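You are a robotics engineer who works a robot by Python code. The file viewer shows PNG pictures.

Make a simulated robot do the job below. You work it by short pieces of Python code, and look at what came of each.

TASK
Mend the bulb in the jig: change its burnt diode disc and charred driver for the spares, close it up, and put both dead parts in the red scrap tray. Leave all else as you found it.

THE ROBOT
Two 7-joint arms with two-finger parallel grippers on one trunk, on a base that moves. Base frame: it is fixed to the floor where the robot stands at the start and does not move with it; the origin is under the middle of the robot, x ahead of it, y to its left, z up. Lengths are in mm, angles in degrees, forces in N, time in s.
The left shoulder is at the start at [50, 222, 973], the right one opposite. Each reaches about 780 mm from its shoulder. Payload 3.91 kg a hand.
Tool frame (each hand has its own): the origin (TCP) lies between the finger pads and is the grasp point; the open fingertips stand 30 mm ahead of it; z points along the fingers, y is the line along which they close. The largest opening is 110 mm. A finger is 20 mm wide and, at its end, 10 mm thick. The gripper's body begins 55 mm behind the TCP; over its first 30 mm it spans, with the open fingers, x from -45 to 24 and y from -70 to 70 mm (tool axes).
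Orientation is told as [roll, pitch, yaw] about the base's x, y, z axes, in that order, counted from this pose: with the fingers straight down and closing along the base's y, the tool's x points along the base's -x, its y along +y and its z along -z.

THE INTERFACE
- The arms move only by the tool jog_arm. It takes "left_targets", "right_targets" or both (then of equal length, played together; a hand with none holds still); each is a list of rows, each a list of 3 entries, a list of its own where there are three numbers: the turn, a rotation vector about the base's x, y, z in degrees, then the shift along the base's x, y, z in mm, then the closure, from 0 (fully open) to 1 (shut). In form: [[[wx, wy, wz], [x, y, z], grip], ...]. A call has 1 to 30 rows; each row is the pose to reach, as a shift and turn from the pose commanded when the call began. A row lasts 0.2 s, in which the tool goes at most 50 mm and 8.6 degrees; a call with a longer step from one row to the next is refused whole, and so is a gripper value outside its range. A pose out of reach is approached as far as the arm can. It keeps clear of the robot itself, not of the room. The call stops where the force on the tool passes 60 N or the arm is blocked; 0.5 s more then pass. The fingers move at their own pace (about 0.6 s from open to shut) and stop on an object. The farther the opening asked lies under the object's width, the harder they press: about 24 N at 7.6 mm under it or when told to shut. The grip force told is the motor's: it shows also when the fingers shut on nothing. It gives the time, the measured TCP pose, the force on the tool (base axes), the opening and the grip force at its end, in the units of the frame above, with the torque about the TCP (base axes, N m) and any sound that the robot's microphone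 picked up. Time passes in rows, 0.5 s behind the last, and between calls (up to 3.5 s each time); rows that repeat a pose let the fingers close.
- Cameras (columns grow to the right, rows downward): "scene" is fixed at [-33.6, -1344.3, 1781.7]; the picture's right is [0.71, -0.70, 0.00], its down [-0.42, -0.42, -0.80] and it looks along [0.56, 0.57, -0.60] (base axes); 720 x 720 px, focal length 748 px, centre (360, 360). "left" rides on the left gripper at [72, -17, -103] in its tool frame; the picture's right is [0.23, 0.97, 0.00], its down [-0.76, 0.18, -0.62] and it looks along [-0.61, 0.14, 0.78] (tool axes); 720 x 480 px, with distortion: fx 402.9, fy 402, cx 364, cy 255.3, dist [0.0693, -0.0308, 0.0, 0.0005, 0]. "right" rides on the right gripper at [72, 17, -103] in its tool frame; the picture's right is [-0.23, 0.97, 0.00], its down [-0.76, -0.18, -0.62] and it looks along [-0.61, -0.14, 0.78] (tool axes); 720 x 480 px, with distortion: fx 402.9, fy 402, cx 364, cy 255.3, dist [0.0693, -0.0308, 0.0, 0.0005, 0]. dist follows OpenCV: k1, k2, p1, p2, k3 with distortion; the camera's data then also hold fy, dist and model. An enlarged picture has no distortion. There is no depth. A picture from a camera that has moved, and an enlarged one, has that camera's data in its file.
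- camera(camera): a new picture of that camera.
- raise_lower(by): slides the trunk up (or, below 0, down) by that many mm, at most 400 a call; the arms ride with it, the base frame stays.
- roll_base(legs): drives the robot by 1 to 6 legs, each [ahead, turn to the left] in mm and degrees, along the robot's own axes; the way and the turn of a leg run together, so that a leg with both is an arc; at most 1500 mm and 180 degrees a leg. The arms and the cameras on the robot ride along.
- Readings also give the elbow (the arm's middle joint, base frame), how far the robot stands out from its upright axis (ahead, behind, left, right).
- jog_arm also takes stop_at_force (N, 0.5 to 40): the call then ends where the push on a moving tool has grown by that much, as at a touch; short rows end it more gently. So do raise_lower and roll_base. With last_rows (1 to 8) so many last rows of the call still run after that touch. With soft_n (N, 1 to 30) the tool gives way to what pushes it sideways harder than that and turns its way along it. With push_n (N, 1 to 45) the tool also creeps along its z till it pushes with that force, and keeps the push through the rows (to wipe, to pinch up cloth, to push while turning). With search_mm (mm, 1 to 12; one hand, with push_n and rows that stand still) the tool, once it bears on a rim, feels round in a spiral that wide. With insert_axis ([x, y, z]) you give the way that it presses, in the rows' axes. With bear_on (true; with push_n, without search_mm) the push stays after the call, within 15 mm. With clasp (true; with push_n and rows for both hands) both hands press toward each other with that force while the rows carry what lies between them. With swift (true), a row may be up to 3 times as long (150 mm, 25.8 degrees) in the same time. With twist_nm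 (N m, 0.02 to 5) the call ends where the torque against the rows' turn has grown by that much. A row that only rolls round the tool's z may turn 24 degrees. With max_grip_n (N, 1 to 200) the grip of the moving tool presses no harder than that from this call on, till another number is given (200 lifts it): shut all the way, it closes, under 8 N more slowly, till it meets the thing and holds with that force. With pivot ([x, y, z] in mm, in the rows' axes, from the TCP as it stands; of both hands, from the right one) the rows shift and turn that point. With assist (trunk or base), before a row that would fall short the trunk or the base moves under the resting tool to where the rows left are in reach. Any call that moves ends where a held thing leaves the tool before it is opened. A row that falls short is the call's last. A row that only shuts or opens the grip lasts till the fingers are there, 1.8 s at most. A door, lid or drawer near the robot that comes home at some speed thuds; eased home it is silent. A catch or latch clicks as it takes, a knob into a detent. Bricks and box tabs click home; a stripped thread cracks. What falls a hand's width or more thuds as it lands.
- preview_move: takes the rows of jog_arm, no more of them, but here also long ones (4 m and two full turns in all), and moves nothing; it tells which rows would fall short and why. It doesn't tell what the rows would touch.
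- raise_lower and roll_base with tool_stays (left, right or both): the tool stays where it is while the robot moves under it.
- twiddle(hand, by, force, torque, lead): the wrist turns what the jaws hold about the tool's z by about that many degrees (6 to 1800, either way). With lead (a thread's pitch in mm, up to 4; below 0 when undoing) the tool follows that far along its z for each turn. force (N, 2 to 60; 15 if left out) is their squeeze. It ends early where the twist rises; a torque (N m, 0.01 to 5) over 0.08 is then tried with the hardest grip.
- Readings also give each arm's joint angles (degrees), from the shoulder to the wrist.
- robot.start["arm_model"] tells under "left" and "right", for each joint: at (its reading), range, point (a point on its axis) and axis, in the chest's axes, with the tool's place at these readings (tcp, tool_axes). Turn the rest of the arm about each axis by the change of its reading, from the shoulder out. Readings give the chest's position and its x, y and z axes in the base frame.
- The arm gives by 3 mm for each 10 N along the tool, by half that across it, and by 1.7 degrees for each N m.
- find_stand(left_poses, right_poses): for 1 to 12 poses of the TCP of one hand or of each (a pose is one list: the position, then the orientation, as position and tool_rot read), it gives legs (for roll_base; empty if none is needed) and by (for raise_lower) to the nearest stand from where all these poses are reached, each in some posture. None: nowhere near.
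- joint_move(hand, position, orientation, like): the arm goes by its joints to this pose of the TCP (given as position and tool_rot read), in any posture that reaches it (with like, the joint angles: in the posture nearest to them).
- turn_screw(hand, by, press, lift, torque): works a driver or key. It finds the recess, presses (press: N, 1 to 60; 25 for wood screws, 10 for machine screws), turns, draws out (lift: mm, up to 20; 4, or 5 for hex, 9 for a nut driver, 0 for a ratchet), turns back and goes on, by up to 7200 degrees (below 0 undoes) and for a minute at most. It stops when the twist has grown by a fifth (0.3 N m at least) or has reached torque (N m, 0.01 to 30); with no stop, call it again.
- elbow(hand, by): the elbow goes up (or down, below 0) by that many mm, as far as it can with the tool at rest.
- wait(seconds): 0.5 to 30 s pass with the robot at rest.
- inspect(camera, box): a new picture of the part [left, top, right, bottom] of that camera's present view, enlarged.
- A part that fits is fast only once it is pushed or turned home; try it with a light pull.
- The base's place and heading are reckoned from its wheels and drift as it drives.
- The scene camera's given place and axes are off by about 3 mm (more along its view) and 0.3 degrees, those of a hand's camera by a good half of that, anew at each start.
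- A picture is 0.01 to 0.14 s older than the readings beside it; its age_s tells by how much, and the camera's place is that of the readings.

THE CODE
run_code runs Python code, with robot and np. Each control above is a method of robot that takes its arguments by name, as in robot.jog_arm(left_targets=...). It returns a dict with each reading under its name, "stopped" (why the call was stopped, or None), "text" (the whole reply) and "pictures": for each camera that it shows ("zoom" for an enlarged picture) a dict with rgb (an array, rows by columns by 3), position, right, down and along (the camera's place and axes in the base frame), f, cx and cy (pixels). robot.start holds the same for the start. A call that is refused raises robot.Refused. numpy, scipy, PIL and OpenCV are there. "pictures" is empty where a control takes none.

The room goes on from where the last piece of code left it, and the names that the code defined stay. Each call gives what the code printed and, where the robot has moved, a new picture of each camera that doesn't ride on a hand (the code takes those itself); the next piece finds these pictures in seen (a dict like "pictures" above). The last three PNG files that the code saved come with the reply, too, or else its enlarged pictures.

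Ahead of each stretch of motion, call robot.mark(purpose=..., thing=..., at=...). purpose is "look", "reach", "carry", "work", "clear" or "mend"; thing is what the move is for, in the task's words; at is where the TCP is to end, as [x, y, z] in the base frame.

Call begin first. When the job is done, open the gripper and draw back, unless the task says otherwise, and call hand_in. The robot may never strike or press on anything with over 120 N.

Request:
begin()

```text
The code runs in /workdir/runs/start0.
time: 0.0
left_position: [482.0, -12.9, 1014.6]
left_tool_rot: [0.0, 0.1, 0.0]
left_ft_force: [-0.5, -0.3, -0.2]
left_moment: [-0.02, 0.01, 0.02]
left_width: 109.9
left_grasp_force: 0.0
left_joint angles: [112.3, -0.8, -77.4, 52.0, -78.9, 112.8, -122.4]
left_elbow: [325.7, 197.9, 1088.3]
right_position: [311.8, -344.2, 1076.6]
right_tool_rot: [0.0, 0.0, -0.1]
right_ft_force: [1.1, -0.2, -0.5]
right_moment: [-0.01, 0.0, 0.0]
right_width: 110.2
right_grasp_force: 0.2
right_joint angles: [-1.7, 125.5, 34.7, 98.4, -47.1, 110.4, -151.5]
right_elbow: [72.6, -457.4, 1155.2]
trunk travel left (down, up): [-215.0, 268.0]
robot x, y, heading: [-0.5, 2.4, 0.0]
stands out: [529.0, 293.0, 293.0, 531.0]
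chest position: [-0.8, -0.1, 973.2]
chest axes: [[1.0, 0.0, 0.0], [0.0, 1.0, 0.0], [0.0, 0.0, 1.0]]
at 0 s; pictures: scene
```

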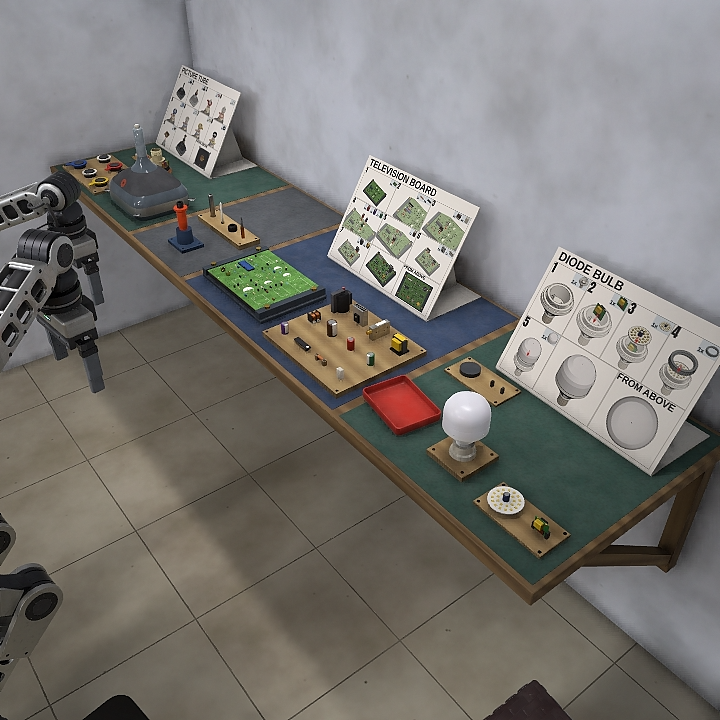

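```python
from PIL import Image
import cv2
def sv(p,name):
    Image.fromarray(p['rgb']).save(name)
r=robot.inspect(camera='scene',box=[490,240,720,480]); sv(r['pictures']['zoom'],'a.png'); print(r['text'])
r=robot.inspect(camera='scene',box=[350,340,590,580]); sv(r['pictures']['zoom'],'b.png'); print({k:v for k,v in r['pictures']['zoom'].items() if k!='rgb'})
print(robot.start['arm_model'])
print({k:v for k,v in robot.start['pictures']['scene'].items() if k!='rgb'})
```

```text
3.00 times; it has an f, cx and cy of its own
{'position': array([  -33.6, -1344.3,  1781.7]), 'right': array([ 0.7113, -0.7029,  0.    ]), 'down': array([-0.419 , -0.424 , -0.8029]), 'along': array([ 0.5643,  0.5711, -0.5961]), 'f': 2242.6, 'cx': 30.0, 'cy': 60.0, 'age_s': 0.048}
{'left': {'at': [112.25, -0.83, -77.38, 51.99, -78.92, 112.82, -122.45], 'range': [[-66.0, 170.0], [-23.0, 147.0], [-147.0, 147.0], [2.0, 144.0], [-164.0, 164.0], [-115.0, 115.0], [-172.0, 172.0]], 'point': [[50.0, 157.8, 0.0], [50.0, 222.2, 0.0], [132.6, 220.9, 33.8], [323.5, 198.4, 116.6], [384.8, 138.5, 155.9], [481.6, -13.8, 232.0], [481.6, -13.8, 177.0]], 'axis': [[0.0, -1.0, 0.0], [-0.3787, 0.0, 0.9255], [-0.9254, 0.0146, -0.3786], [0.3666, -0.2185, -0.9044], [-0.4943, 0.7778, -0.3883], [0.844, 0.5363, 0.0], [-0.0002, 0.0004, 1.0]], 'slides': [False, False, False, False, False, False, False], 'tcp': [481.6, -13.9, 42.0], 'tool_axes': [[-1.0, 0.0002, -0.0002], [0.0002, 1.0, -0.0004], [0.0002, -0.0004, -1.0]]}, 'right': {'at': [-1.73, 125.5, 34.73, 98.42, -47.06, 110.43, -151.54], 'range': [[-66.0, 170.0], [-23.0, 147.0], [-147.0, 147.0], [2.0, 144.0], [-164.0, 164.0], [-115.0, 115.0], [-172.0, 172.0]], 'point': [[50.0, -157.8, 0.0], [50.0, -222.2, 0.0], [51.6, -294.9, 51.8], [71.9, -457.9, 181.5], [150.7, -431.9,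 226.4], [312.0, -344.5, 294.8], [312.0, -344.5, 239.8]], 'axis': [[0.0, -1.0, 0.0], [-0.9995, 0.0, 0.0302], [0.0175, -0.8141, 0.5804], [-0.5492, 0.4772, 0.686], [0.8239, 0.4464, 0.3491], [-0.4764, 0.8793, 0.0], [0.0, 0.0001, -1.0]], 'slides': [False, False, False, False, False, False, False], 'tcp': [312.0, -344.5, 104.8], 'tool_axes': [[-1.0, 0.0002, 0.0], [0.0002, 1.0, 0.0001], [0.0, 0.0001, -1.0]]}}
{'position': array([  -33.6, -1344.3,  1781.7]), 'right': array([ 0.7113, -0.7029,  0.    ]), 'down': array([-0.419 , -0.424 , -0.8029]), 'along': array([ 0.5643,  0.5711, -0.5961]), 'f': 747.5, 'cx': 360.0, 'cy': 360.0, 'age_s': 0.048}
at 0 s; pictures: a.png, b.png
```

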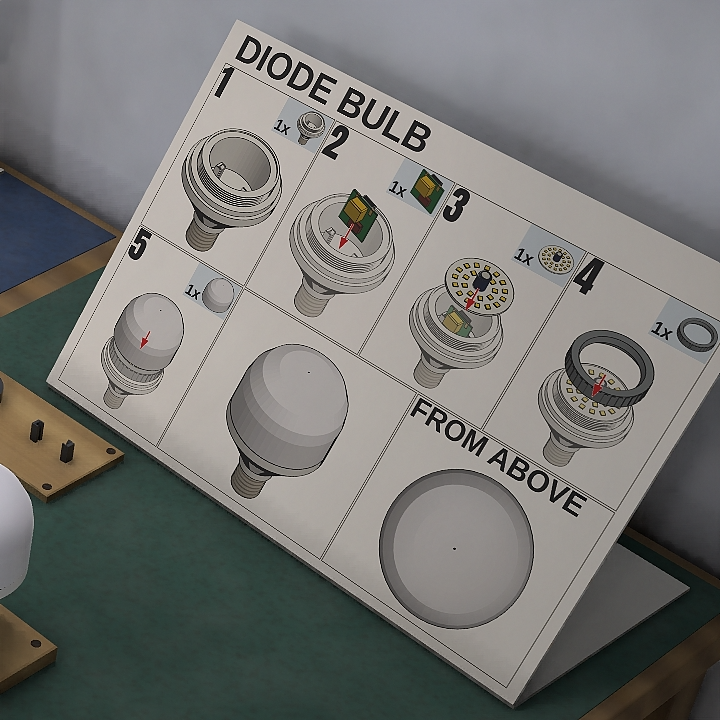

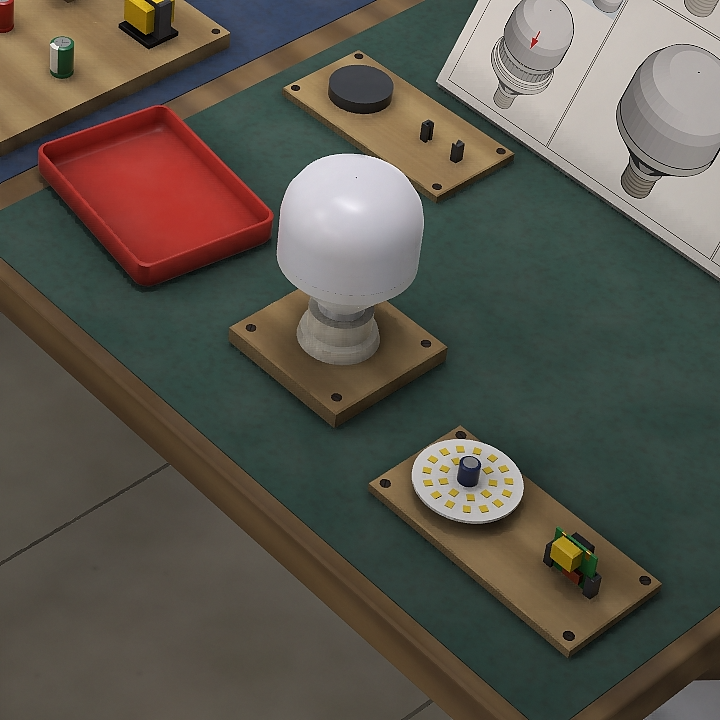

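```python
r=robot.inspect(camera='scene',box=[525,255,645,375]); sv(r['pictures']['zoom'],'a.png')
r=robot.inspect(camera='scene',box=[600,295,720,415]); sv(r['pictures']['zoom'],'b.png')
r=robot.inspect(camera='scene',box=[495,305,615,425]); sv(r['pictures']['zoom'],'c.png')
```

```text
at 0 s; pictures: a.png, b.png, c.png
```

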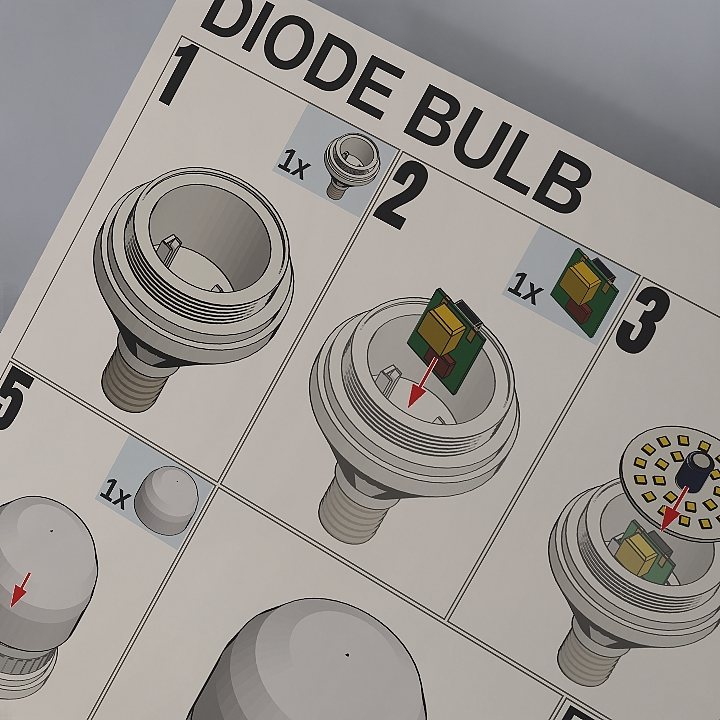

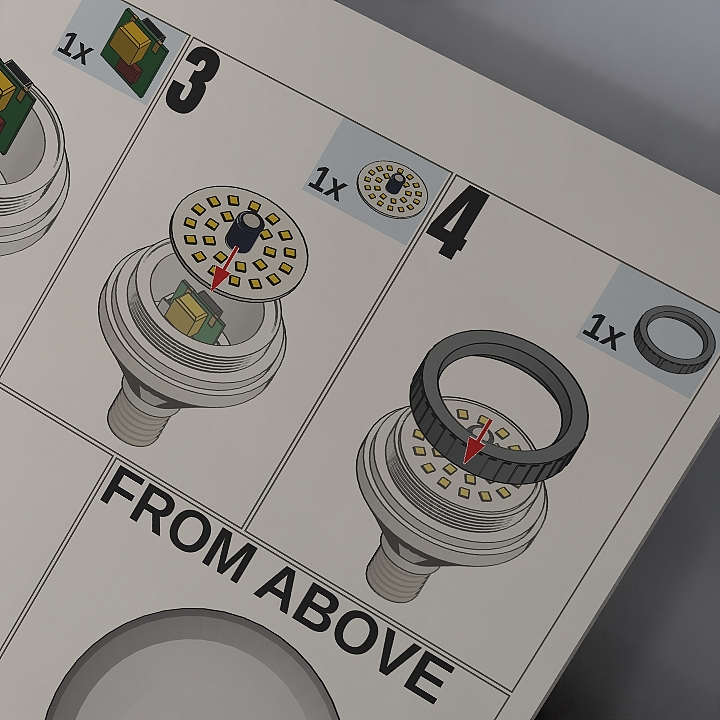

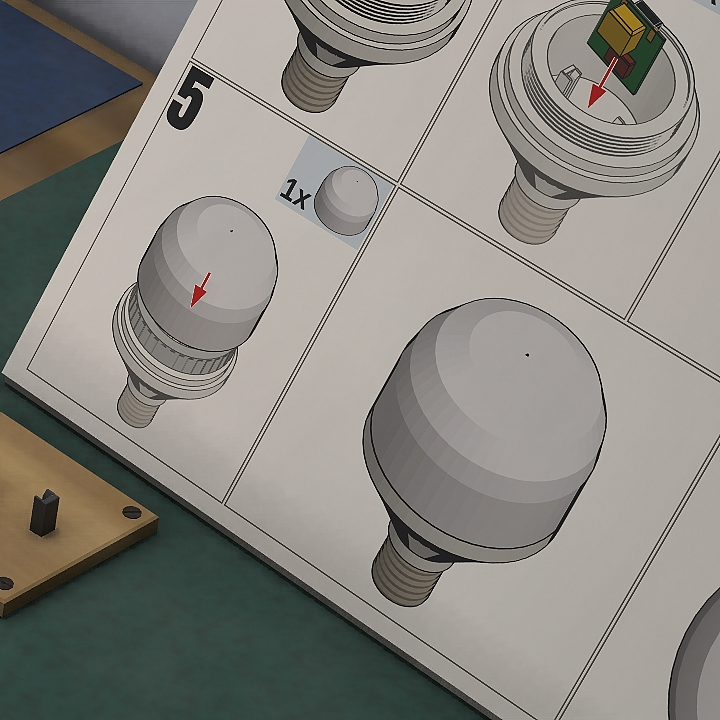

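```python
r=robot.inspect(camera='scene',box=[405,370,525,490]); sv(r['pictures']['zoom'],'a.png'); zb=r['pictures']['zoom']
r=robot.inspect(camera='scene',box=[460,455,580,575]); sv(r['pictures']['zoom'],'b.png'); zs=r['pictures']['zoom']
r=robot.inspect(camera='scene',box=[425,330,545,450]); sv(r['pictures']['zoom'],'c.png'); zr=r['pictures']['zoom']
```

```text
at 0 s; pictures: a.png, b.png, c.png
```

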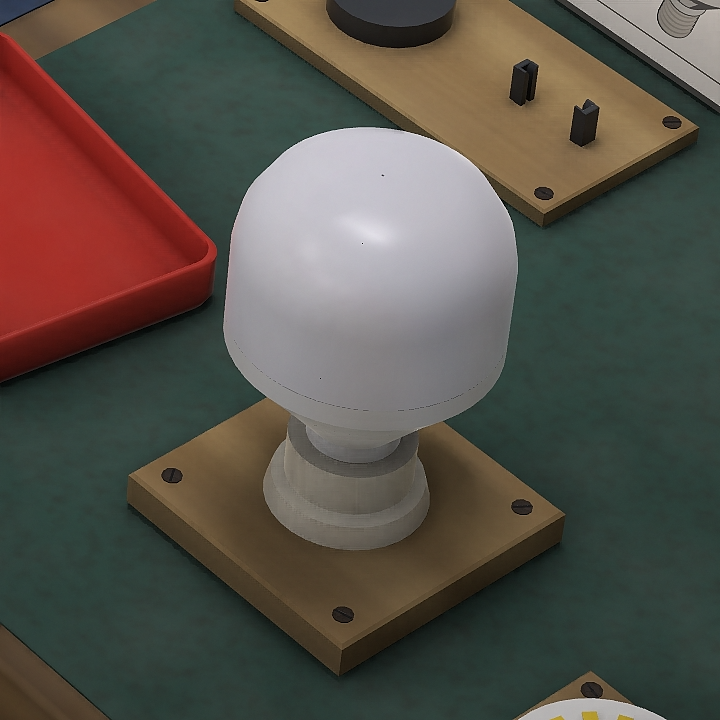

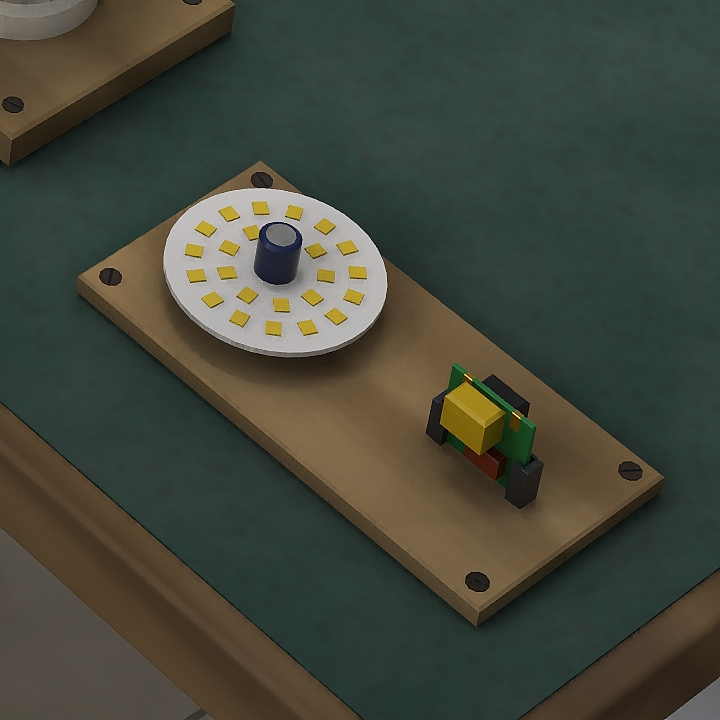

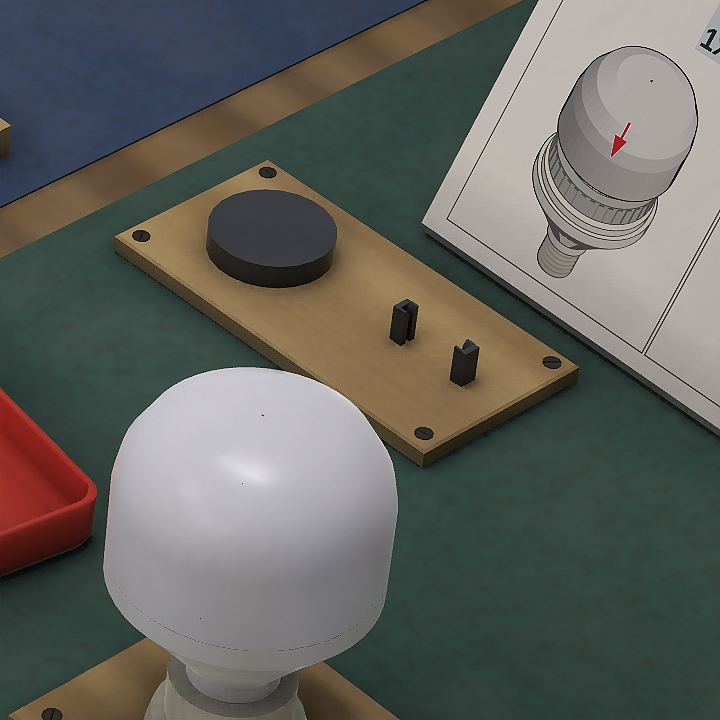

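```python
L0=robot.camera(camera='left')['pictures']['left']; R0=robot.camera(camera='right')['pictures']['right']
sv(L0,'a.png'); sv(R0,'b.png')
def info(p): return {k:v for k,v in p.items() if k!='rgb'}
print(info(L0)); print(info(R0))
```

```text
{'position': array([ 408.8,  -31.3, 1117.9]), 'right': array([-2.264e-01,  9.740e-01, -9.000e-04]), 'down': array([0.7612, 0.1776, 0.6237]), 'along': array([ 0.6077,  0.1405, -0.7817]), 'f': 402.9, 'cx': 364.0, 'cy': 255.3, 'fy': 402.0, 'dist': array([ 0.0693, -0.0308,  0.    ,  0.0005,  0.    ]), 'model': 'radial', 'age_s': 0.044}
{'position': array([ 238.6, -327.8, 1181.3]), 'right': array([2.274e-01, 9.738e-01, 8.000e-04]), 'down': array([ 0.7609, -0.1782,  0.6239]), 'along': array([ 0.6077, -0.1413, -0.7815]), 'f': 402.9, 'cx': 364.0, 'cy': 255.3, 'fy': 402.0, 'dist': array([ 0.0693, -0.0308,  0.    ,  0.0005,  0.    ]), 'model': 'radial', 'age_s': 0.021}
at 0 s; pictures: a.png, b.png
```

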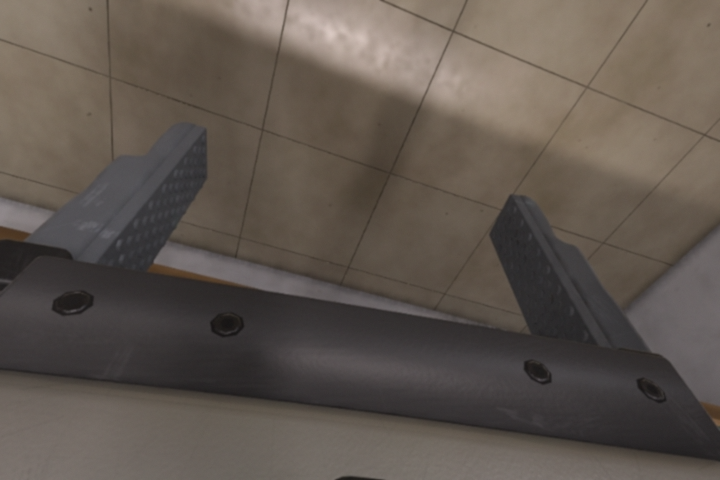

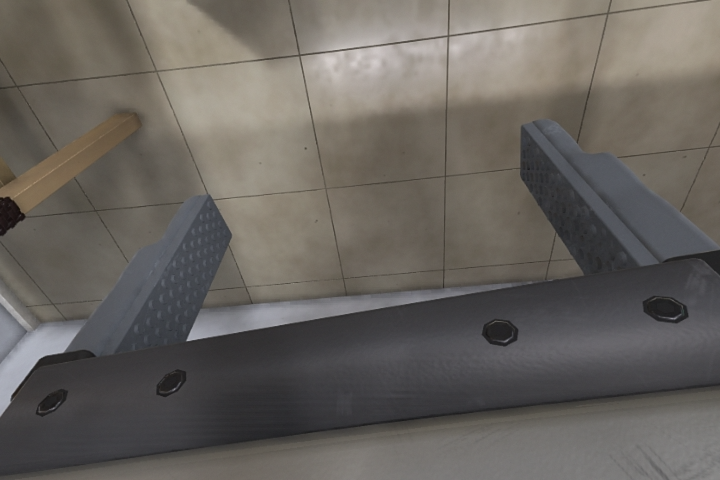

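```python
S0=robot.start['pictures']['scene']
def ray(p,u,v):
    if 'dist' in p and p.get('dist') is not None:
        K=np.array([[p['f'],0,p['cx']],[0,p.get('fy',p['f']),p['cy']],[0,0,1]])
        xy=cv2.undistortPoints(np.array([[[u,v]]],float),K,np.array(p['dist'],float))[0,0]
    else:
        xy=[(u-p['cx'])/p['f'],(v-p['cy'])/p.get('fy',p['f'])]
    d=np.array(p['along'])+xy[0]*np.array(p['right'])+xy[1]*np.array(p['down'])
    return np.array(p['position'],float),d/np.linalg.norm(d)
def hit(p,u,v,z,ax=2):
    o,d=ray(p,u,v); return o+d*(z-o[ax])/d[ax]
def proj(p,X):
    X=np.atleast_2d(X)-np.array(p['position'])
    c=np.stack([X@p['right'],X@p['down'],X@p['along']],1)
    if 'dist' in p and p.get('dist') is not None:
        K=np.array([[p['f'],0,p['cx']],[0,p.get('fy',p['f']),p['cy']],[0,0,1]])
        return cv2.projectPoints(c,np.zeros(3),np.zeros(3),K,np.array(p['dist'],float))[0][:,0]
    return np.stack([p['cx']+p['f']*c[:,0]/c[:,2],p['cy']+p.get('fy',p['f'])*c[:,1]/c[:,2]],1)
def tri(*obs):
    A=np.zeros((3,3));b=np.zeros(3)
    rs=[ray(*o) for o in obs]
    for o,d in rs:
        M=np.eye(3)-np.outer(d,d);A+=M;b+=M@o
    X=np.linalg.solve(A,b)
    return X,[float(np.linalg.norm(np.cross(X-o,d))) for o,d in rs]
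np.set_printoptions(precision=2,suppress=True)
z1=robot.inspect(camera='scene',box=[460,420,720,680])['pictures']['zoom']; sv(z1,'a.png')
z2=robot.inspect(camera='scene',box=[0,0,360,360])['pictures']['zoom']; sv(z2,'b.png')
z3=robot.inspect(camera='scene',box=[0,360,360,720])['pictures']['zoom']; sv(z3,'c.png')
print(hit(R0,42,323,0),hit(R0,340,295,0),hit(R0,550,281,0),hit(R0,132,122,0))
print(hit(L0,240,264,0),hit(L0,440,313,0))
```

```text
[ 1203.59 -1935.81     0.  ] [1336.65 -683.59    0.  ] [1447.66  135.35    0.  ] [  518.39 -1086.15     0.  ]
[1418.04 -255.05    0.  ] [1496.51  531.71    0.  ]
at 0 s; pictures: a.png, b.png, c.png
```

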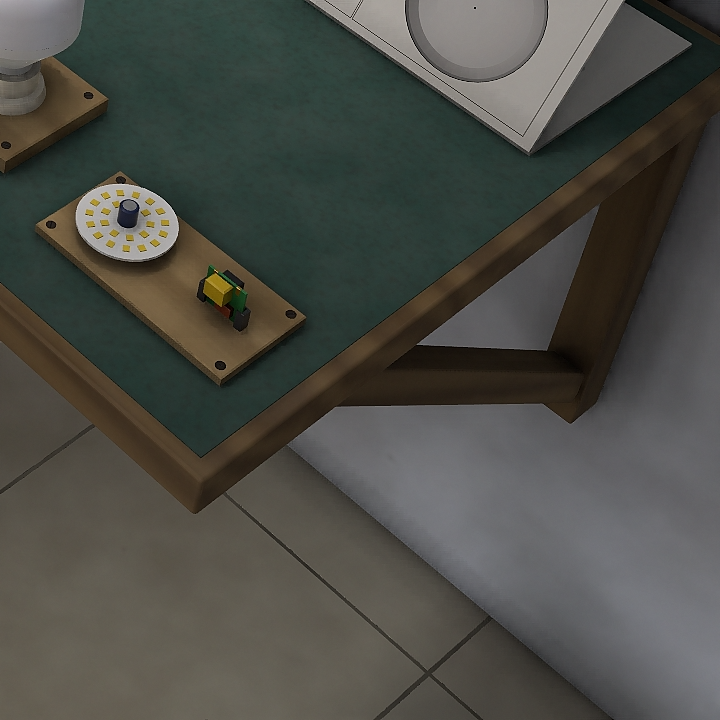

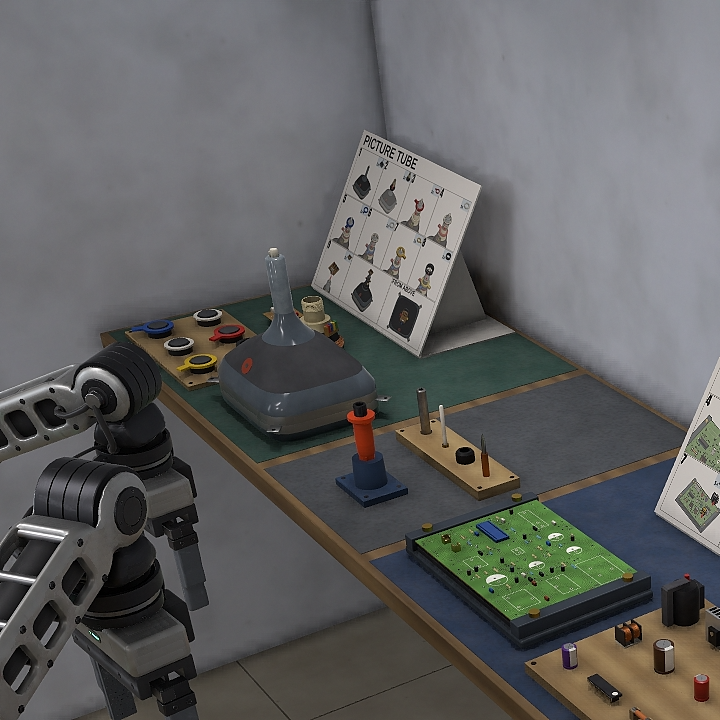

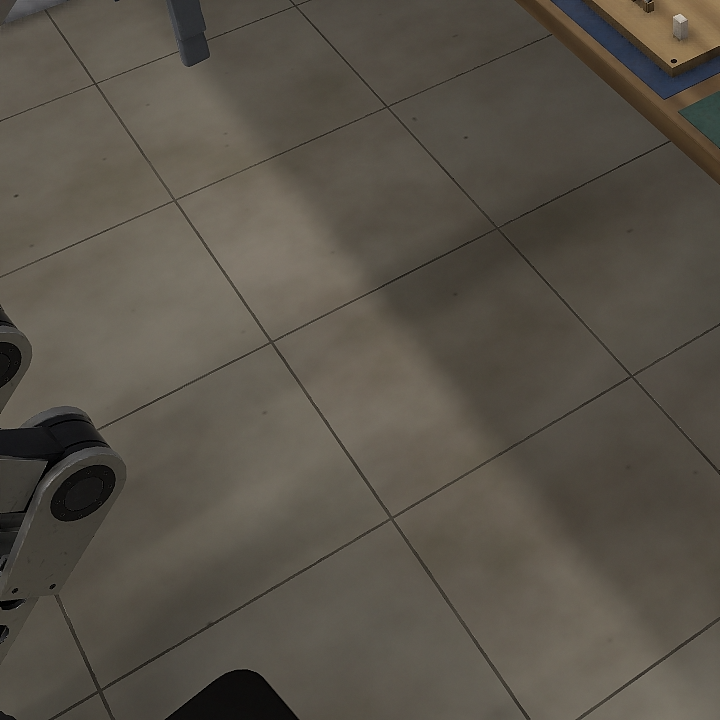

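```python
w1=hit(z1,290,447,0); w2=hit(z1,612,718,0); print(w1,w2)
t1=hit(z3,48,12,0);t2=hit(z3,528,718,0); print(t1,t2,np.degrees(np.arctan2(*(t1-t2)[:2])))
dirw=(t1-t2)/np.linalg.norm(t1-t2); n=np.array([dirw[1],-dirw[0],0]); print(n, w1@n,w2@n)
def hitpl(p,u,v,n,c):
    o,d=ray(p,u,v); return o+d*(c-o@n)/(d@n)
print(hitpl(z2,590,370,n,w1@n),hitpl(z2,685,428,n,w1@n),hitpl(z1,665,0,n,w1@n))
for H in (750,800,850):
    print(H,hit(z1,200,482,H),hit(z2,99,334,H), hit(z1,200,482,H)@n, hit(zb,341,677,H), hit(zb,127,501,H),hit(zb,562,543,H))
    print('   L', hit(L0,160,265,H-30)@n,hit(L0,715,405,H-30)@n, hit(L0,5,228,H-30)@n)
print(hit(S0,535,680,450),hit(S0,122,695,250))
```

```text
[1323.03 -803.74    0.  ] [ 1277.03 -1177.01    -0.  ]
[ 679.64 1268.61    0.  ] [ 459.54 -513.55    0.  ] 7.040618540984327
[ 0.99 -0.12  0.  ] 1411.5664791881525 1411.6685967071758
[1484.66  505.01  749.88] [1451.61  237.37  745.26] [ 1298.09 -1005.67   752.02]
750 [  693.11 -1007.82   750.  ] [ 966.85 1236.43  750.  ] 811.4130982015317 [ 805.82 -769.42  750.  ] [ 817.87 -669.1   750.  ] [ 904.12 -782.02  750.  ]
   L 811.9309121377955 808.8213655506644 813.5083621302301
800 [  657.89 -1024.13   800.  ] [ 918.37 1111.36  800.  ] 778.4585128975663 [ 765.14 -797.28  800.  ] [ 776.61 -701.82  800.  ] [ 858.68 -809.27  800.  ]
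   L 761.3683420599316 758.6495402060415 762.747570138263
850 [  622.67 -1040.44   850.  ] [869.88 986.29 850.  ] 745.5039275936008 [ 724.46 -825.14  850.  ] [ 735.34 -734.54  850.  ] [ 813.23 -836.52  850.  ]
   L 710.8057719820678 708.4777148614185 711.9867781462956
[  747.8  -1025.44   450.  ] [ 206.82 -375.09  250.  ]
at 0 s; pictures: none, as the robot has not moved
```

```python
TH=np.radians(-7.04)
Ub=np.array([np.cos(TH),np.sin(TH),0]);Vb=np.array([-np.sin(TH),np.cos(TH),0]);Zb=np.array([0,0,1.])
RB=np.stack([Ub,Vb,Zb],1)
def b(X): return np.array(X)@RB
def w(X): return RB@np.array(X,float)
def height(p,ub,vb,z0,ut,vt):
    X=hit(p,ub,vb,z0); o,d=ray(p,ut,vt)
    t=((X-o)[:2]@d[:2])/(d[:2]@d[:2]); return (o+t*d)[2]
print('jig top',height(zb,341,677,751,343,648),height(zb,127,501,751,127,473))
for q in [(343,648),(127,473),(565,515)]: print(b(hit(zb,*q,765)))
sc=[b(hit(zb,*q,765)) for q in [(172,475),(343,614),(522,507)]]; print(sc,(sc[0]+sc[2])/2)
C=w((sc[0]+sc[2])/2); print('C',C)
def zon(p,u,v,X):
    o,d=ray(p,u,v); t=((X-o)[:2]@d[:2])/(d[:2]@d[:2]); P=o+t*d; return P[2],np.linalg.norm((P-X)[:2])
print('top',zon(zb,383,175,C))
print('spare top',height(zs,478,627,751,480,611))
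for q in [(480,611),(76,277),(261,161),(663,478)]: print(b(hit(zs,*q,759)))
print('rack')
for q in [(114,237),(268,160),(579,368),(424,455)]: print(b(hit(zr,*q,759)))
print('puck',height(zr,272,287,759,274,266),b(hit(zr,272,228,771)),b(hit(zr,207,226,771)),b(hit(zr,337,231,771)))
print('posts',b(hit(zr,403,339,759)),b(hit(zr,463,380,759)),height(zr,461,387,759,464,354))
print('card',b(hit(zr,423,231,751)),b(hit(z1,530,155,751)))
zt=robot.inspect(camera='scene',box=[340,345,460,465])['pictures']['zoom']; sv(zt,'a.png')
def circ(p,img,Cc,r,z,col=(255,0,0)):
    a=np.linspace(0,2*np.pi,90)
    P=np.stack([Cc[0]+r*np.cos(a),Cc[1]+r*np.sin(a),np.full_like(a,z)],1)
    for q in proj(p,P): cv2.circle(img,(int(round(q[0])),int(round(q[1]))),1,col,-1)
img=zb['rgb'].copy()
circ(zb,img,C,44,850);circ(zb,img,C,44,885,(0,255,0));circ(zb,img,C,27,765,(0,0,255))
Image.fromarray(img).save('b.png')
sv(robot.inspect(camera='scene',box=[440,600,640,720])['pictures']['zoom'],'c.png')
```

```text
jig top 763.8349818703958 763.5444043050455
[ 892.16 -665.97  765.  ]
[ 891.42 -565.2   765.  ]
[ 990.79 -666.65  765.  ]
[array([ 902.46, -574.91,  765.  ]), array([ 902.53, -655.18,  765.  ]), array([ 982.43, -655.52,  765.  ])] [ 942.45 -615.22  765.  ]
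C [ 859.94 -726.09  765.  ]
top (np.float64(898.6492879003459), np.float64(0.3842788236292085))
spare top 757.8439169267555
[ 872.26 -876.47  759.  ]
[ 870.98 -716.25  759.  ]
[ 951.31 -716.72  759.  ]
[ 951.02 -876.67  759.  ]
rack
[1100.36 -391.39  759.  ]
[1180.62 -391.55  759.  ]
[1180.38 -551.82  759.  ]
[1100.49 -551.89  759.  ]
puck 768.8158281052005 [1139.4  -434.37  771.  ] [1121.07 -418.68  771.  ] [1157.27 -450.47  771.  ]
posts [1142.05 -501.06  759.  ] [1142.08 -530.99  759.  ] 774.12060542164
card [1203.43 -452.83  751.  ] [1193.09 -873.82  751.  ]
at 0 s; pictures: a.png, b.png, c.png
```

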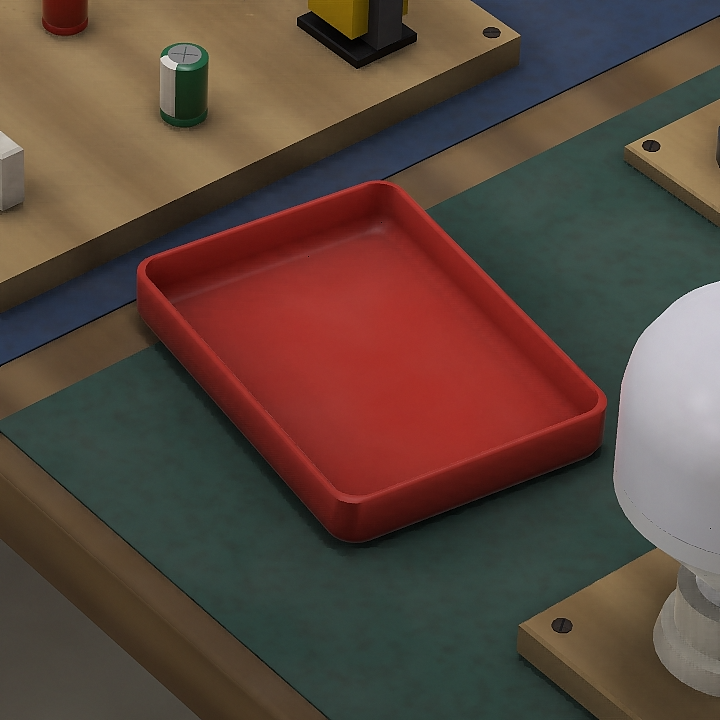

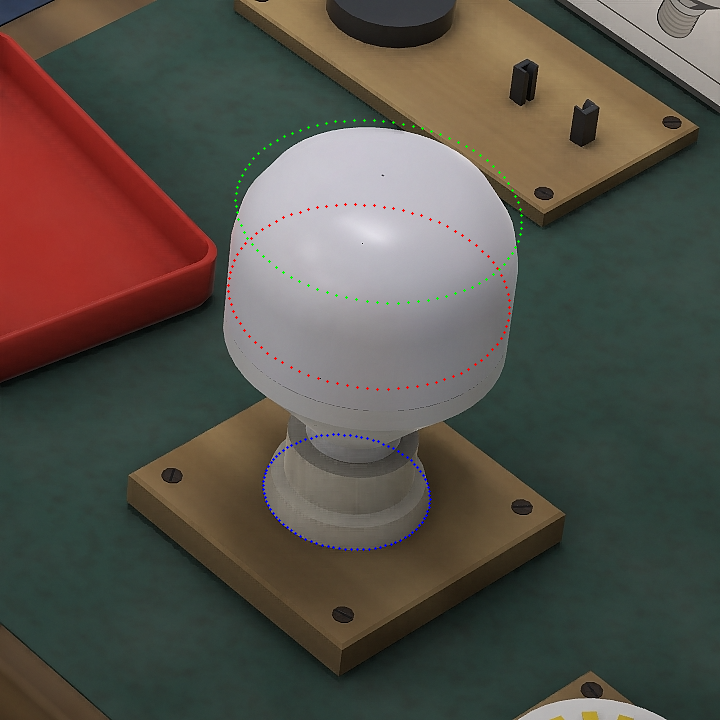

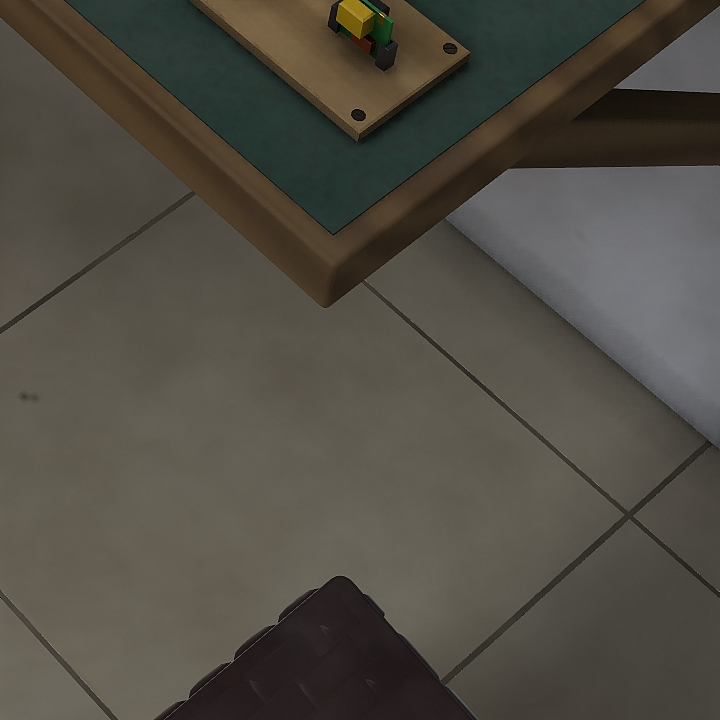

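```python
zz=robot.inspect(camera='right',box=[0,80,300,380])['pictures']['zoom']; sv(zz,'a.png')
print(tri((S0,534,680),(R0,12,228)))
print(tri((S0,534,680),(R0,22,212)))
for z in (700,750,800): print(z,b(hit(S0,534,680,z)),b(hit(S0,484,719,z)),b(hit(S0,571,719,z)))
print(b(hit(R0,132,122,0)))
print('tray',height(zt,350,542,751,349,503))
for q in [(140,262),(388,182),(605,400),(345,503)]: print(b(hit(zt,*q,766)))
img=zb['rgb'].copy()
circ(zb,img,C,45,843);circ(zb,img,C,45,868,(0,255,0));circ(zb,img,C,45,836,(0,0,255))
Image.fromarray(img).save('b.png')
for z in (769,771,773): print('disc',b(hit(zs,275.5,270,z)))
print('posts',b(hit(zs,441,436,759)),b(hit(zs,521,496,759)))
print('base',b(hit(S0,122,695,250)),b(hit(S0,122,695,300)))
```

```text
(array([  580.03, -1059.96,   590.31]), [72.97659911547413, 72.97659911547399])
(array([  577.62, -1052.15,   568.07]), [86.64320214366987, 86.6432021436698])
700 [  728.37 -1002.5    700.  ] [ 623.6  -998.98  700.  ] [  725.18 -1077.27   700.  ]
750 [  700.78 -1018.02   750.  ] [  600.85 -1014.67   750.  ] [  697.73 -1089.33   750.  ]
800 [  673.18 -1033.54   800.  ] [  578.1  -1030.35   800.  ] [  670.29 -1101.4    800.  ]
[  647.6  -1014.42     0.  ]
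tray 768.6445072915386
[ 908.52 -341.64  766.  ]
[1010.07 -360.34  766.  ]
[ 989.61 -500.72  766.  ]
[ 883.72 -486.57  766.  ]
disc [ 913.55 -757.13  769.  ]
disc [ 912.   -758.28  771.  ]
disc [ 910.46 -759.43  773.  ]
posts [ 911.79 -826.57  759.  ] [ 913.18 -855.91  759.  ]
base [ 251.24 -346.91  250.  ] [ 247.32 -379.28  300.  ]
at 0 s; pictures: a.png, b.png
```

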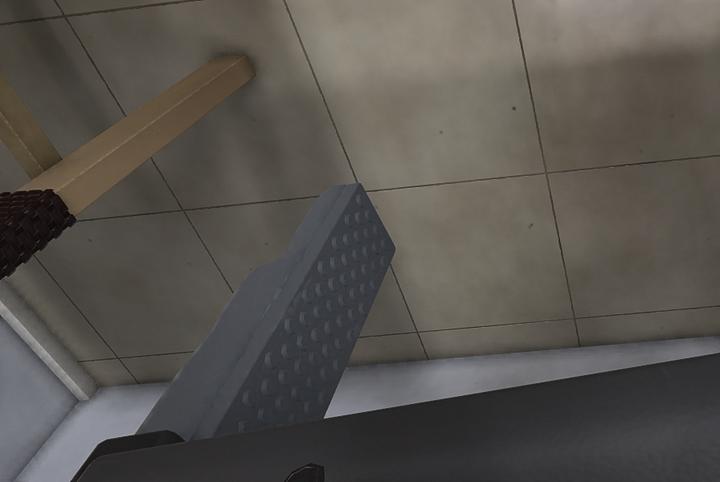

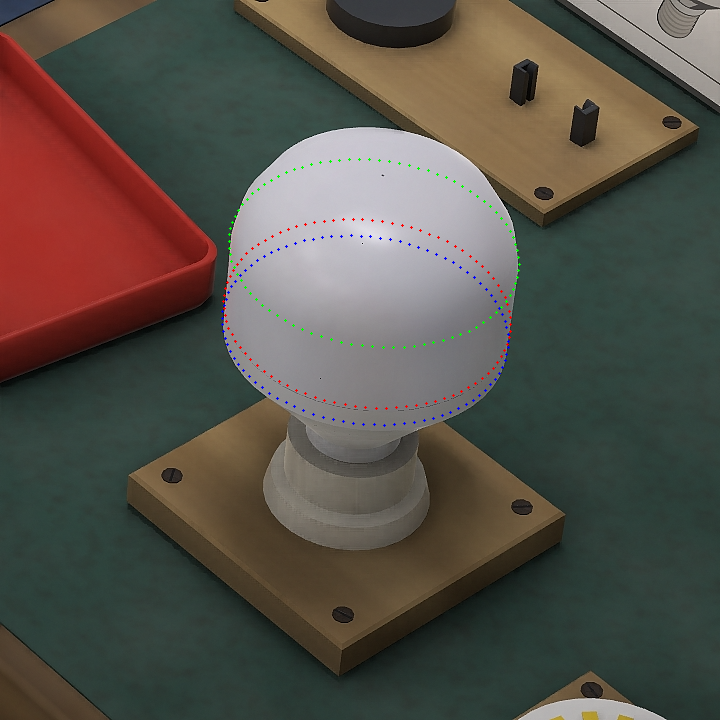

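```python
zq=robot.inspect(camera='scene',box=[0,490,230,720])['pictures']['zoom']
im=np.clip((zq['rgb']/255.)**0.5*255,0,255).astype(np.uint8); Image.fromarray(im).save('a.png')
print(hit(S0,40,605,-80,1),hit(S0,122,695,-280,1), hit(S0,122,695,150),hit(S0,122,695,200))
print(zon(zz,76,218,hit(zz,255,72,0)),zon(zz,0,282,hit(zz,255,72,0)))
def pose(bx,yaw=0): return list(w(bx))+[0,0,-7.04+yaw]
Lp=[pose([942,-615,860]),pose([942,-615,960]),pose([912,-841,800]),pose([912,-758,800]),pose([945,-420,790]),pose([1060,-620,790])]
print(robot.find_stand(left_poses=Lp))
print(robot.find_stand(right_poses=Lp))
print(robot.find_stand(left_poses=Lp,right_poses=[pose([942,-615,870]),pose([942,-615,970])]))
```

```text
[177.62 -80.   299.7 ] [ 230.41 -280.     99.72] [ 222.52 -311.81  150.  ] [ 214.67 -343.45  200.  ]
(np.float64(503.28889471999037), np.float64(10.029851858711709)) (np.float64(630.6245178949605), np.float64(11.117729702355696))
{'stopped': None, 'text': 'legs: None\nby: None', 'legs': None, 'by': None, 'pictures': {}}
{'stopped': None, 'text': 'legs: [[0.0, -29.7], [604.7, 0.0], [0.0, 29.7]]\nby: 0.0', 'legs': [[0.0, -29.7], [604.7, 0.0], [0.0, 29.7]], 'by': 0.0, 'pictures': {}}
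{'stopped': None, 'text': 'legs: None\nby: None', 'legs': None, 'by': None, 'pictures': {}}
at 0 s; pictures: scene, a.png
```

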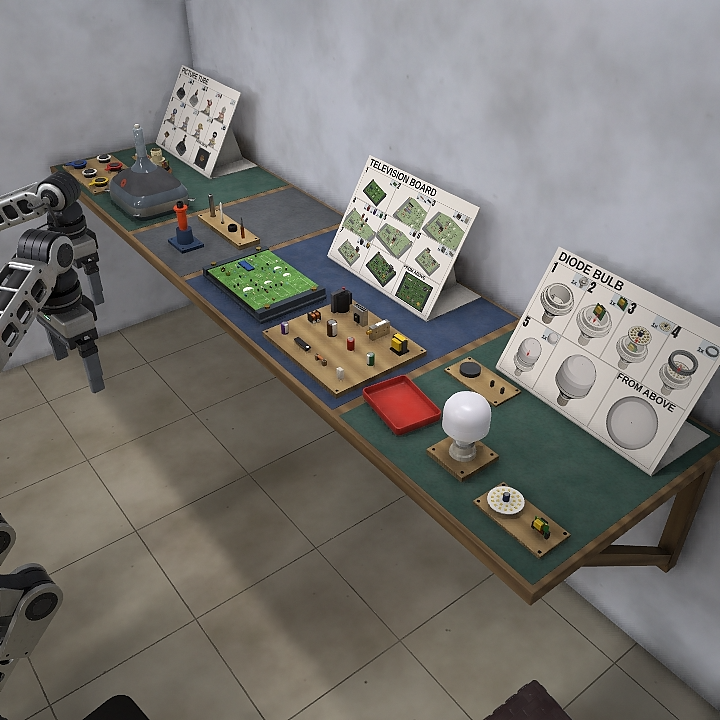

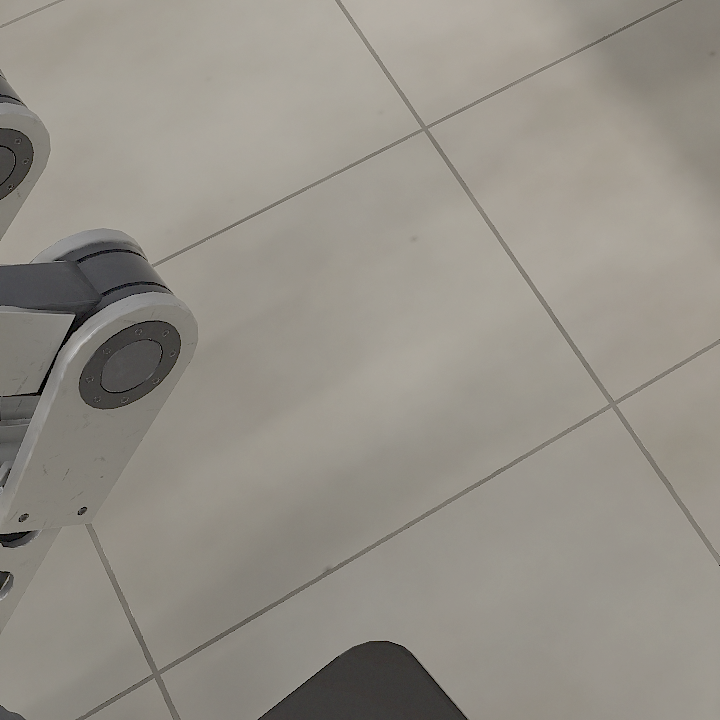

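```python
for z in (100,200,300):
    a1,a2,a3,a4=[hit(zq,*q,z) for q in [(259,719),(350,650),(405,648),(467,719)]]
    print(z,a1,a2,a3,a4,np.degrees(np.arctan2(*(a2-a1)[1::-1])),np.degrees(np.arctan2(*(a3-a4)[1::-1])))
from scipy.spatial.transform import Rotation as Rot
from scipy.optimize import least_squares
AM=robot.start['arm_model']
def fk(h,q):
    m=AM[h];R=np.eye(3);t=np.zeros(3);pts=[]
    for i in range(7):
        a=np.array(m['axis'][i]);a/=np.linalg.norm(a);p=np.array(m['point'][i])
        pts.append(R@p+t)
        Ri=Rot.from_rotvec(a*np.radians(q[i]-m['at'][i])).as_matrix()
        t=t+R@(p-Ri@p);R=R@Ri
    return R@np.array(m['tcp'])+t,R@np.array(m['tool_axes']).T,pts
R0t=np.diag([-1.,1,-1])
def Rtool(rpy): return Rot.from_euler('xyz',rpy,degrees=True).as_matrix()@R0t
def ik(h,p,Rt,q0=None):
    m=AM[h];rg=np.array(m['range']);q0=np.array(m['at'] if q0 is None else q0,float)
    def f(q):
        P,R,_=fk(h,q)
        marg=np.maximum(0,12-np.minimum(q-rg[:,0],rg[:,1]-q))
        return np.r_[P-p,Rot.from_matrix(R@Rt.T).as_rotvec()*300,0.005*(q-q0),0.05*marg]
    s=least_squares(f,np.clip(q0,rg[:,0]+.1,rg[:,1]-.1),bounds=(rg[:,0],rg[:,1]))
    return s.x,np.linalg.norm(s.fun[:6]),fk(h,s.x)[2][3]
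T={'bulb':[942,-615,860],'up':[942,-615,960],'drv':[912,-841,805],'drvup':[912,-841,930],'tray':[945,-420,790],'ring':[1060,-620,790]}
for h,(su,sv_,cz) in [('left',(520,-650,1073)),('left',(560,-650,1073)),('right',(480,-480,1073)),('right',(520,-600,1073))]:
    print(h,su,sv_,cz)
    for k,t in T.items():
        q,e,el=ik(h,np.array(t)-[su,sv_,cz],Rtool([0,0,0])); print('  ',k,q.round(0),round(e,1),(el+[su,sv_,cz]).round(0),proj(S0,w(el+[su,sv_,cz])).round(0))
```

```text
100 [ 135.61 -269.65  100.  ] [ 209.97 -269.13  100.  ] [ 240.12 -296.72  100.  ] [ 243.83 -376.59  100.  ] 0.4009545964171321 92.66001743348127
200 [ 125.54 -333.55  200.  ] [ 195.49 -333.06  200.  ] [ 223.84 -359.01  200.  ] [ 227.33 -434.14  200.  ] 0.4009545964171311 92.6600174334813
300 [ 115.48 -397.45  300.  ] [ 181.   -396.99  300.  ] [ 207.57 -421.3   300.  ] [ 210.84 -491.68  300.  ] 0.40095459641713016 92.66001743348133
left 520 -650 1073
   bulb [  86.   21.  -89.   97.  -94.   90. -104.] 0.0 [ 854. -340. 1053.] [[341. 281.]]
   up [  96.   20.  -83.   95.  -84.   99. -104.] 0.0 [ 855. -344. 1104.] [[342. 259.]]
   drv [  77.  -23.  -90.   54. -103.   87. -103.] 2.0 [ 829. -562. 1014.] [[406. 358.]]
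   drvup [  98.  -23.  -90.   55.  -82.   92. -102.] 0.7 [ 834. -562. 1109.] [[410. 311.]]
   tray [  80.   53.  -96.  105.  -99.   79. -126.] 0.0 [ 763. -203. 1038.] [[263. 274.]]
   ring [  81.    7.  -93.   57.  -95.   82. -129.] 0.0 [ 864. -413. 1024.] [[368. 309.]]
left 560 -650 1073
   bulb [ 86.  23. -90. 107. -94.  90. -96.] 0.0 [ 891. -331. 1051.] [[353. 274.]]
   up [ 96.  22. -82. 105. -82.  98. -96.] 0.0 [ 891. -334. 1105.] [[354. 250.]]
   drv [  77.  -22.  -91.   64. -103.   88.  -94.] 0.0 [ 872. -555. 1011.] [[422. 349.]]
   drvup [ 98. -21. -89.  66. -82.  91. -93.] 0.0 [ 877. -555. 1112.] [[426. 299.]]
   tray [  80.   57.  -97.  115. -101.   79. -121.] 0.0 [ 784. -188. 1041.] [[267. 267.]]
   ring [  80.   12.  -93.   72.  -97.   82. -120.] 0.0 [ 901. -383. 1023.] [[374. 297.]]
right 480 -480 1073
   bulb [ -66.  147.   55.  101.  -73.   64. -122.] 22.0 [ 771. -851. 1168.] [[518. 383.]]
   up [ -66.  147.   72.   95.  -70.   84. -123.] 1.8 [ 770. -848. 1173.] [[517. 379.]]
   drv [ -54.  130.   22.   98.  -68.   51. -153.] 0.0 [ 701. -926. 1172.] [[525. 432.]]
   drvup [ -38.  125.   28.   99.  -65.   72. -155.] 0.0 [ 654. -941. 1202.] [[510. 437.]]
   tray [ -66.  147.   56.  114.  -80.   49. -107.] 187.0 [ 771. -850. 1168.] [[518. 383.]]
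   ring [ -66.  147.   44.   91.  -68.   50. -136.] 111.0 [ 771. -853. 1164.] [[519. 385.]]
right 520 -600 1073
   bulb [ -66.  147.   62.  114.  -77.   61. -106.] 93.3 [ 811. -969. 1170.] [[611. 416.]]
   up [ -66.  147.   77.  109.  -71.   77. -107.] 75.6 [ 809. -968. 1175.] [[610. 413.]]
   drv [ -58.  138.   31.  114.  -79.   49. -124.] 0.0 [  773. -1013.  1180.] [[623. 442.]]
   drvup [ -39.  135.   35.  116.  -63.   65. -132.] 0.0 [  720. -1024.  1233.] [[612. 432.]]
   tray [-66. 147.  61. 121. -82.  45. -98.] 271.8 [ 811. -970. 1169.] [[611. 416.]]
   ring [ -66.  147.   51.  103.  -75.   49. -120.] 159.2 [ 811. -971. 1167.] [[612. 419.]]
at 0 s; pictures: none, as the robot has not moved
```

```python
q,e,el=ik('right',np.array([370,-300,1040-973.]),Rtool([0,0,-80]),[90,35,-80,100,-80,100,-50]);print(q,e,el)
robot.mark(purpose='look',thing='floor on the way to the bulb',at=[370,-300,1040])
r=robot.joint_move(hand='right',position=[370,-300,1040],orientation=[0,0,-80],like=[float(x) for x in q]);print(r['text'])
R1=robot.camera(camera='right')['pictures']['right']; sv(R1,'a.png'); print(r.keys())
```

```text
[ 155.53   53.17 -126.85   97.08  -52.83  105.35  -63.42] 0.0013246960752624237 [ 140.06 -450.81  169.12]
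time: 6.2
left_position: [482.0, -13.0, 1014.6]
left_tool_rot: [0.0, 0.1, 0.0]
left_ft_force: [0.1, -0.7, -1.1]
left_moment: [0.02, -0.03, 0.0]
left_width: 109.9
left_grasp_force: 0.0
left_joint angles: [112.2, -0.8, -77.4, 52.0, -78.9, 112.8, -122.4]
left_elbow: [323.4, 197.6, 1090.3]
right_position: [370.6, -300.2, 1039.4]
right_tool_rot: [0.2, -0.1, -80.1]
right_ft_force: [0.3, -0.2, 0.0]
right_moment: [-0.04, -0.02, 0.02]
right_width: 110.2
right_grasp_force: 0.1
right_joint angles: [154.6, 53.7, -125.4, 97.3, -53.4, 105.9, -62.8]
right_elbow: [141.3, -451.5, 1137.2]
trunk travel left (down, up): [-215.0, 268.0]
robot x, y, heading: [-0.5, 2.4, 0.0]
stands out: [529.0, 293.0, 293.0, 525.0]
chest position: [-0.8, -0.1, 973.3]
chest axes: [[1.0, 0.0, 0.0], [0.0, 1.0, 0.0], [0.0, 0.0, 1.0]]
dict_keys(['stopped', 'text', 'time', 'left_position', 'left_tool_rot', 'left_ft_force', 'left_moment', 'left_width', 'left_grasp_force', 'left_joint angles', 'left_elbow', 'right_position', 'right_tool_rot', 'right_ft_force', 'right_moment', 'right_width', 'right_grasp_force', 'right_joint angles', 'right_elbow', 'trunk travel left (down, up)', 'robot x, y, heading', 'stands out', 'chest position', 'chest axes', 'pictures'])
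at 6 s; pictures: scene, a.png
```

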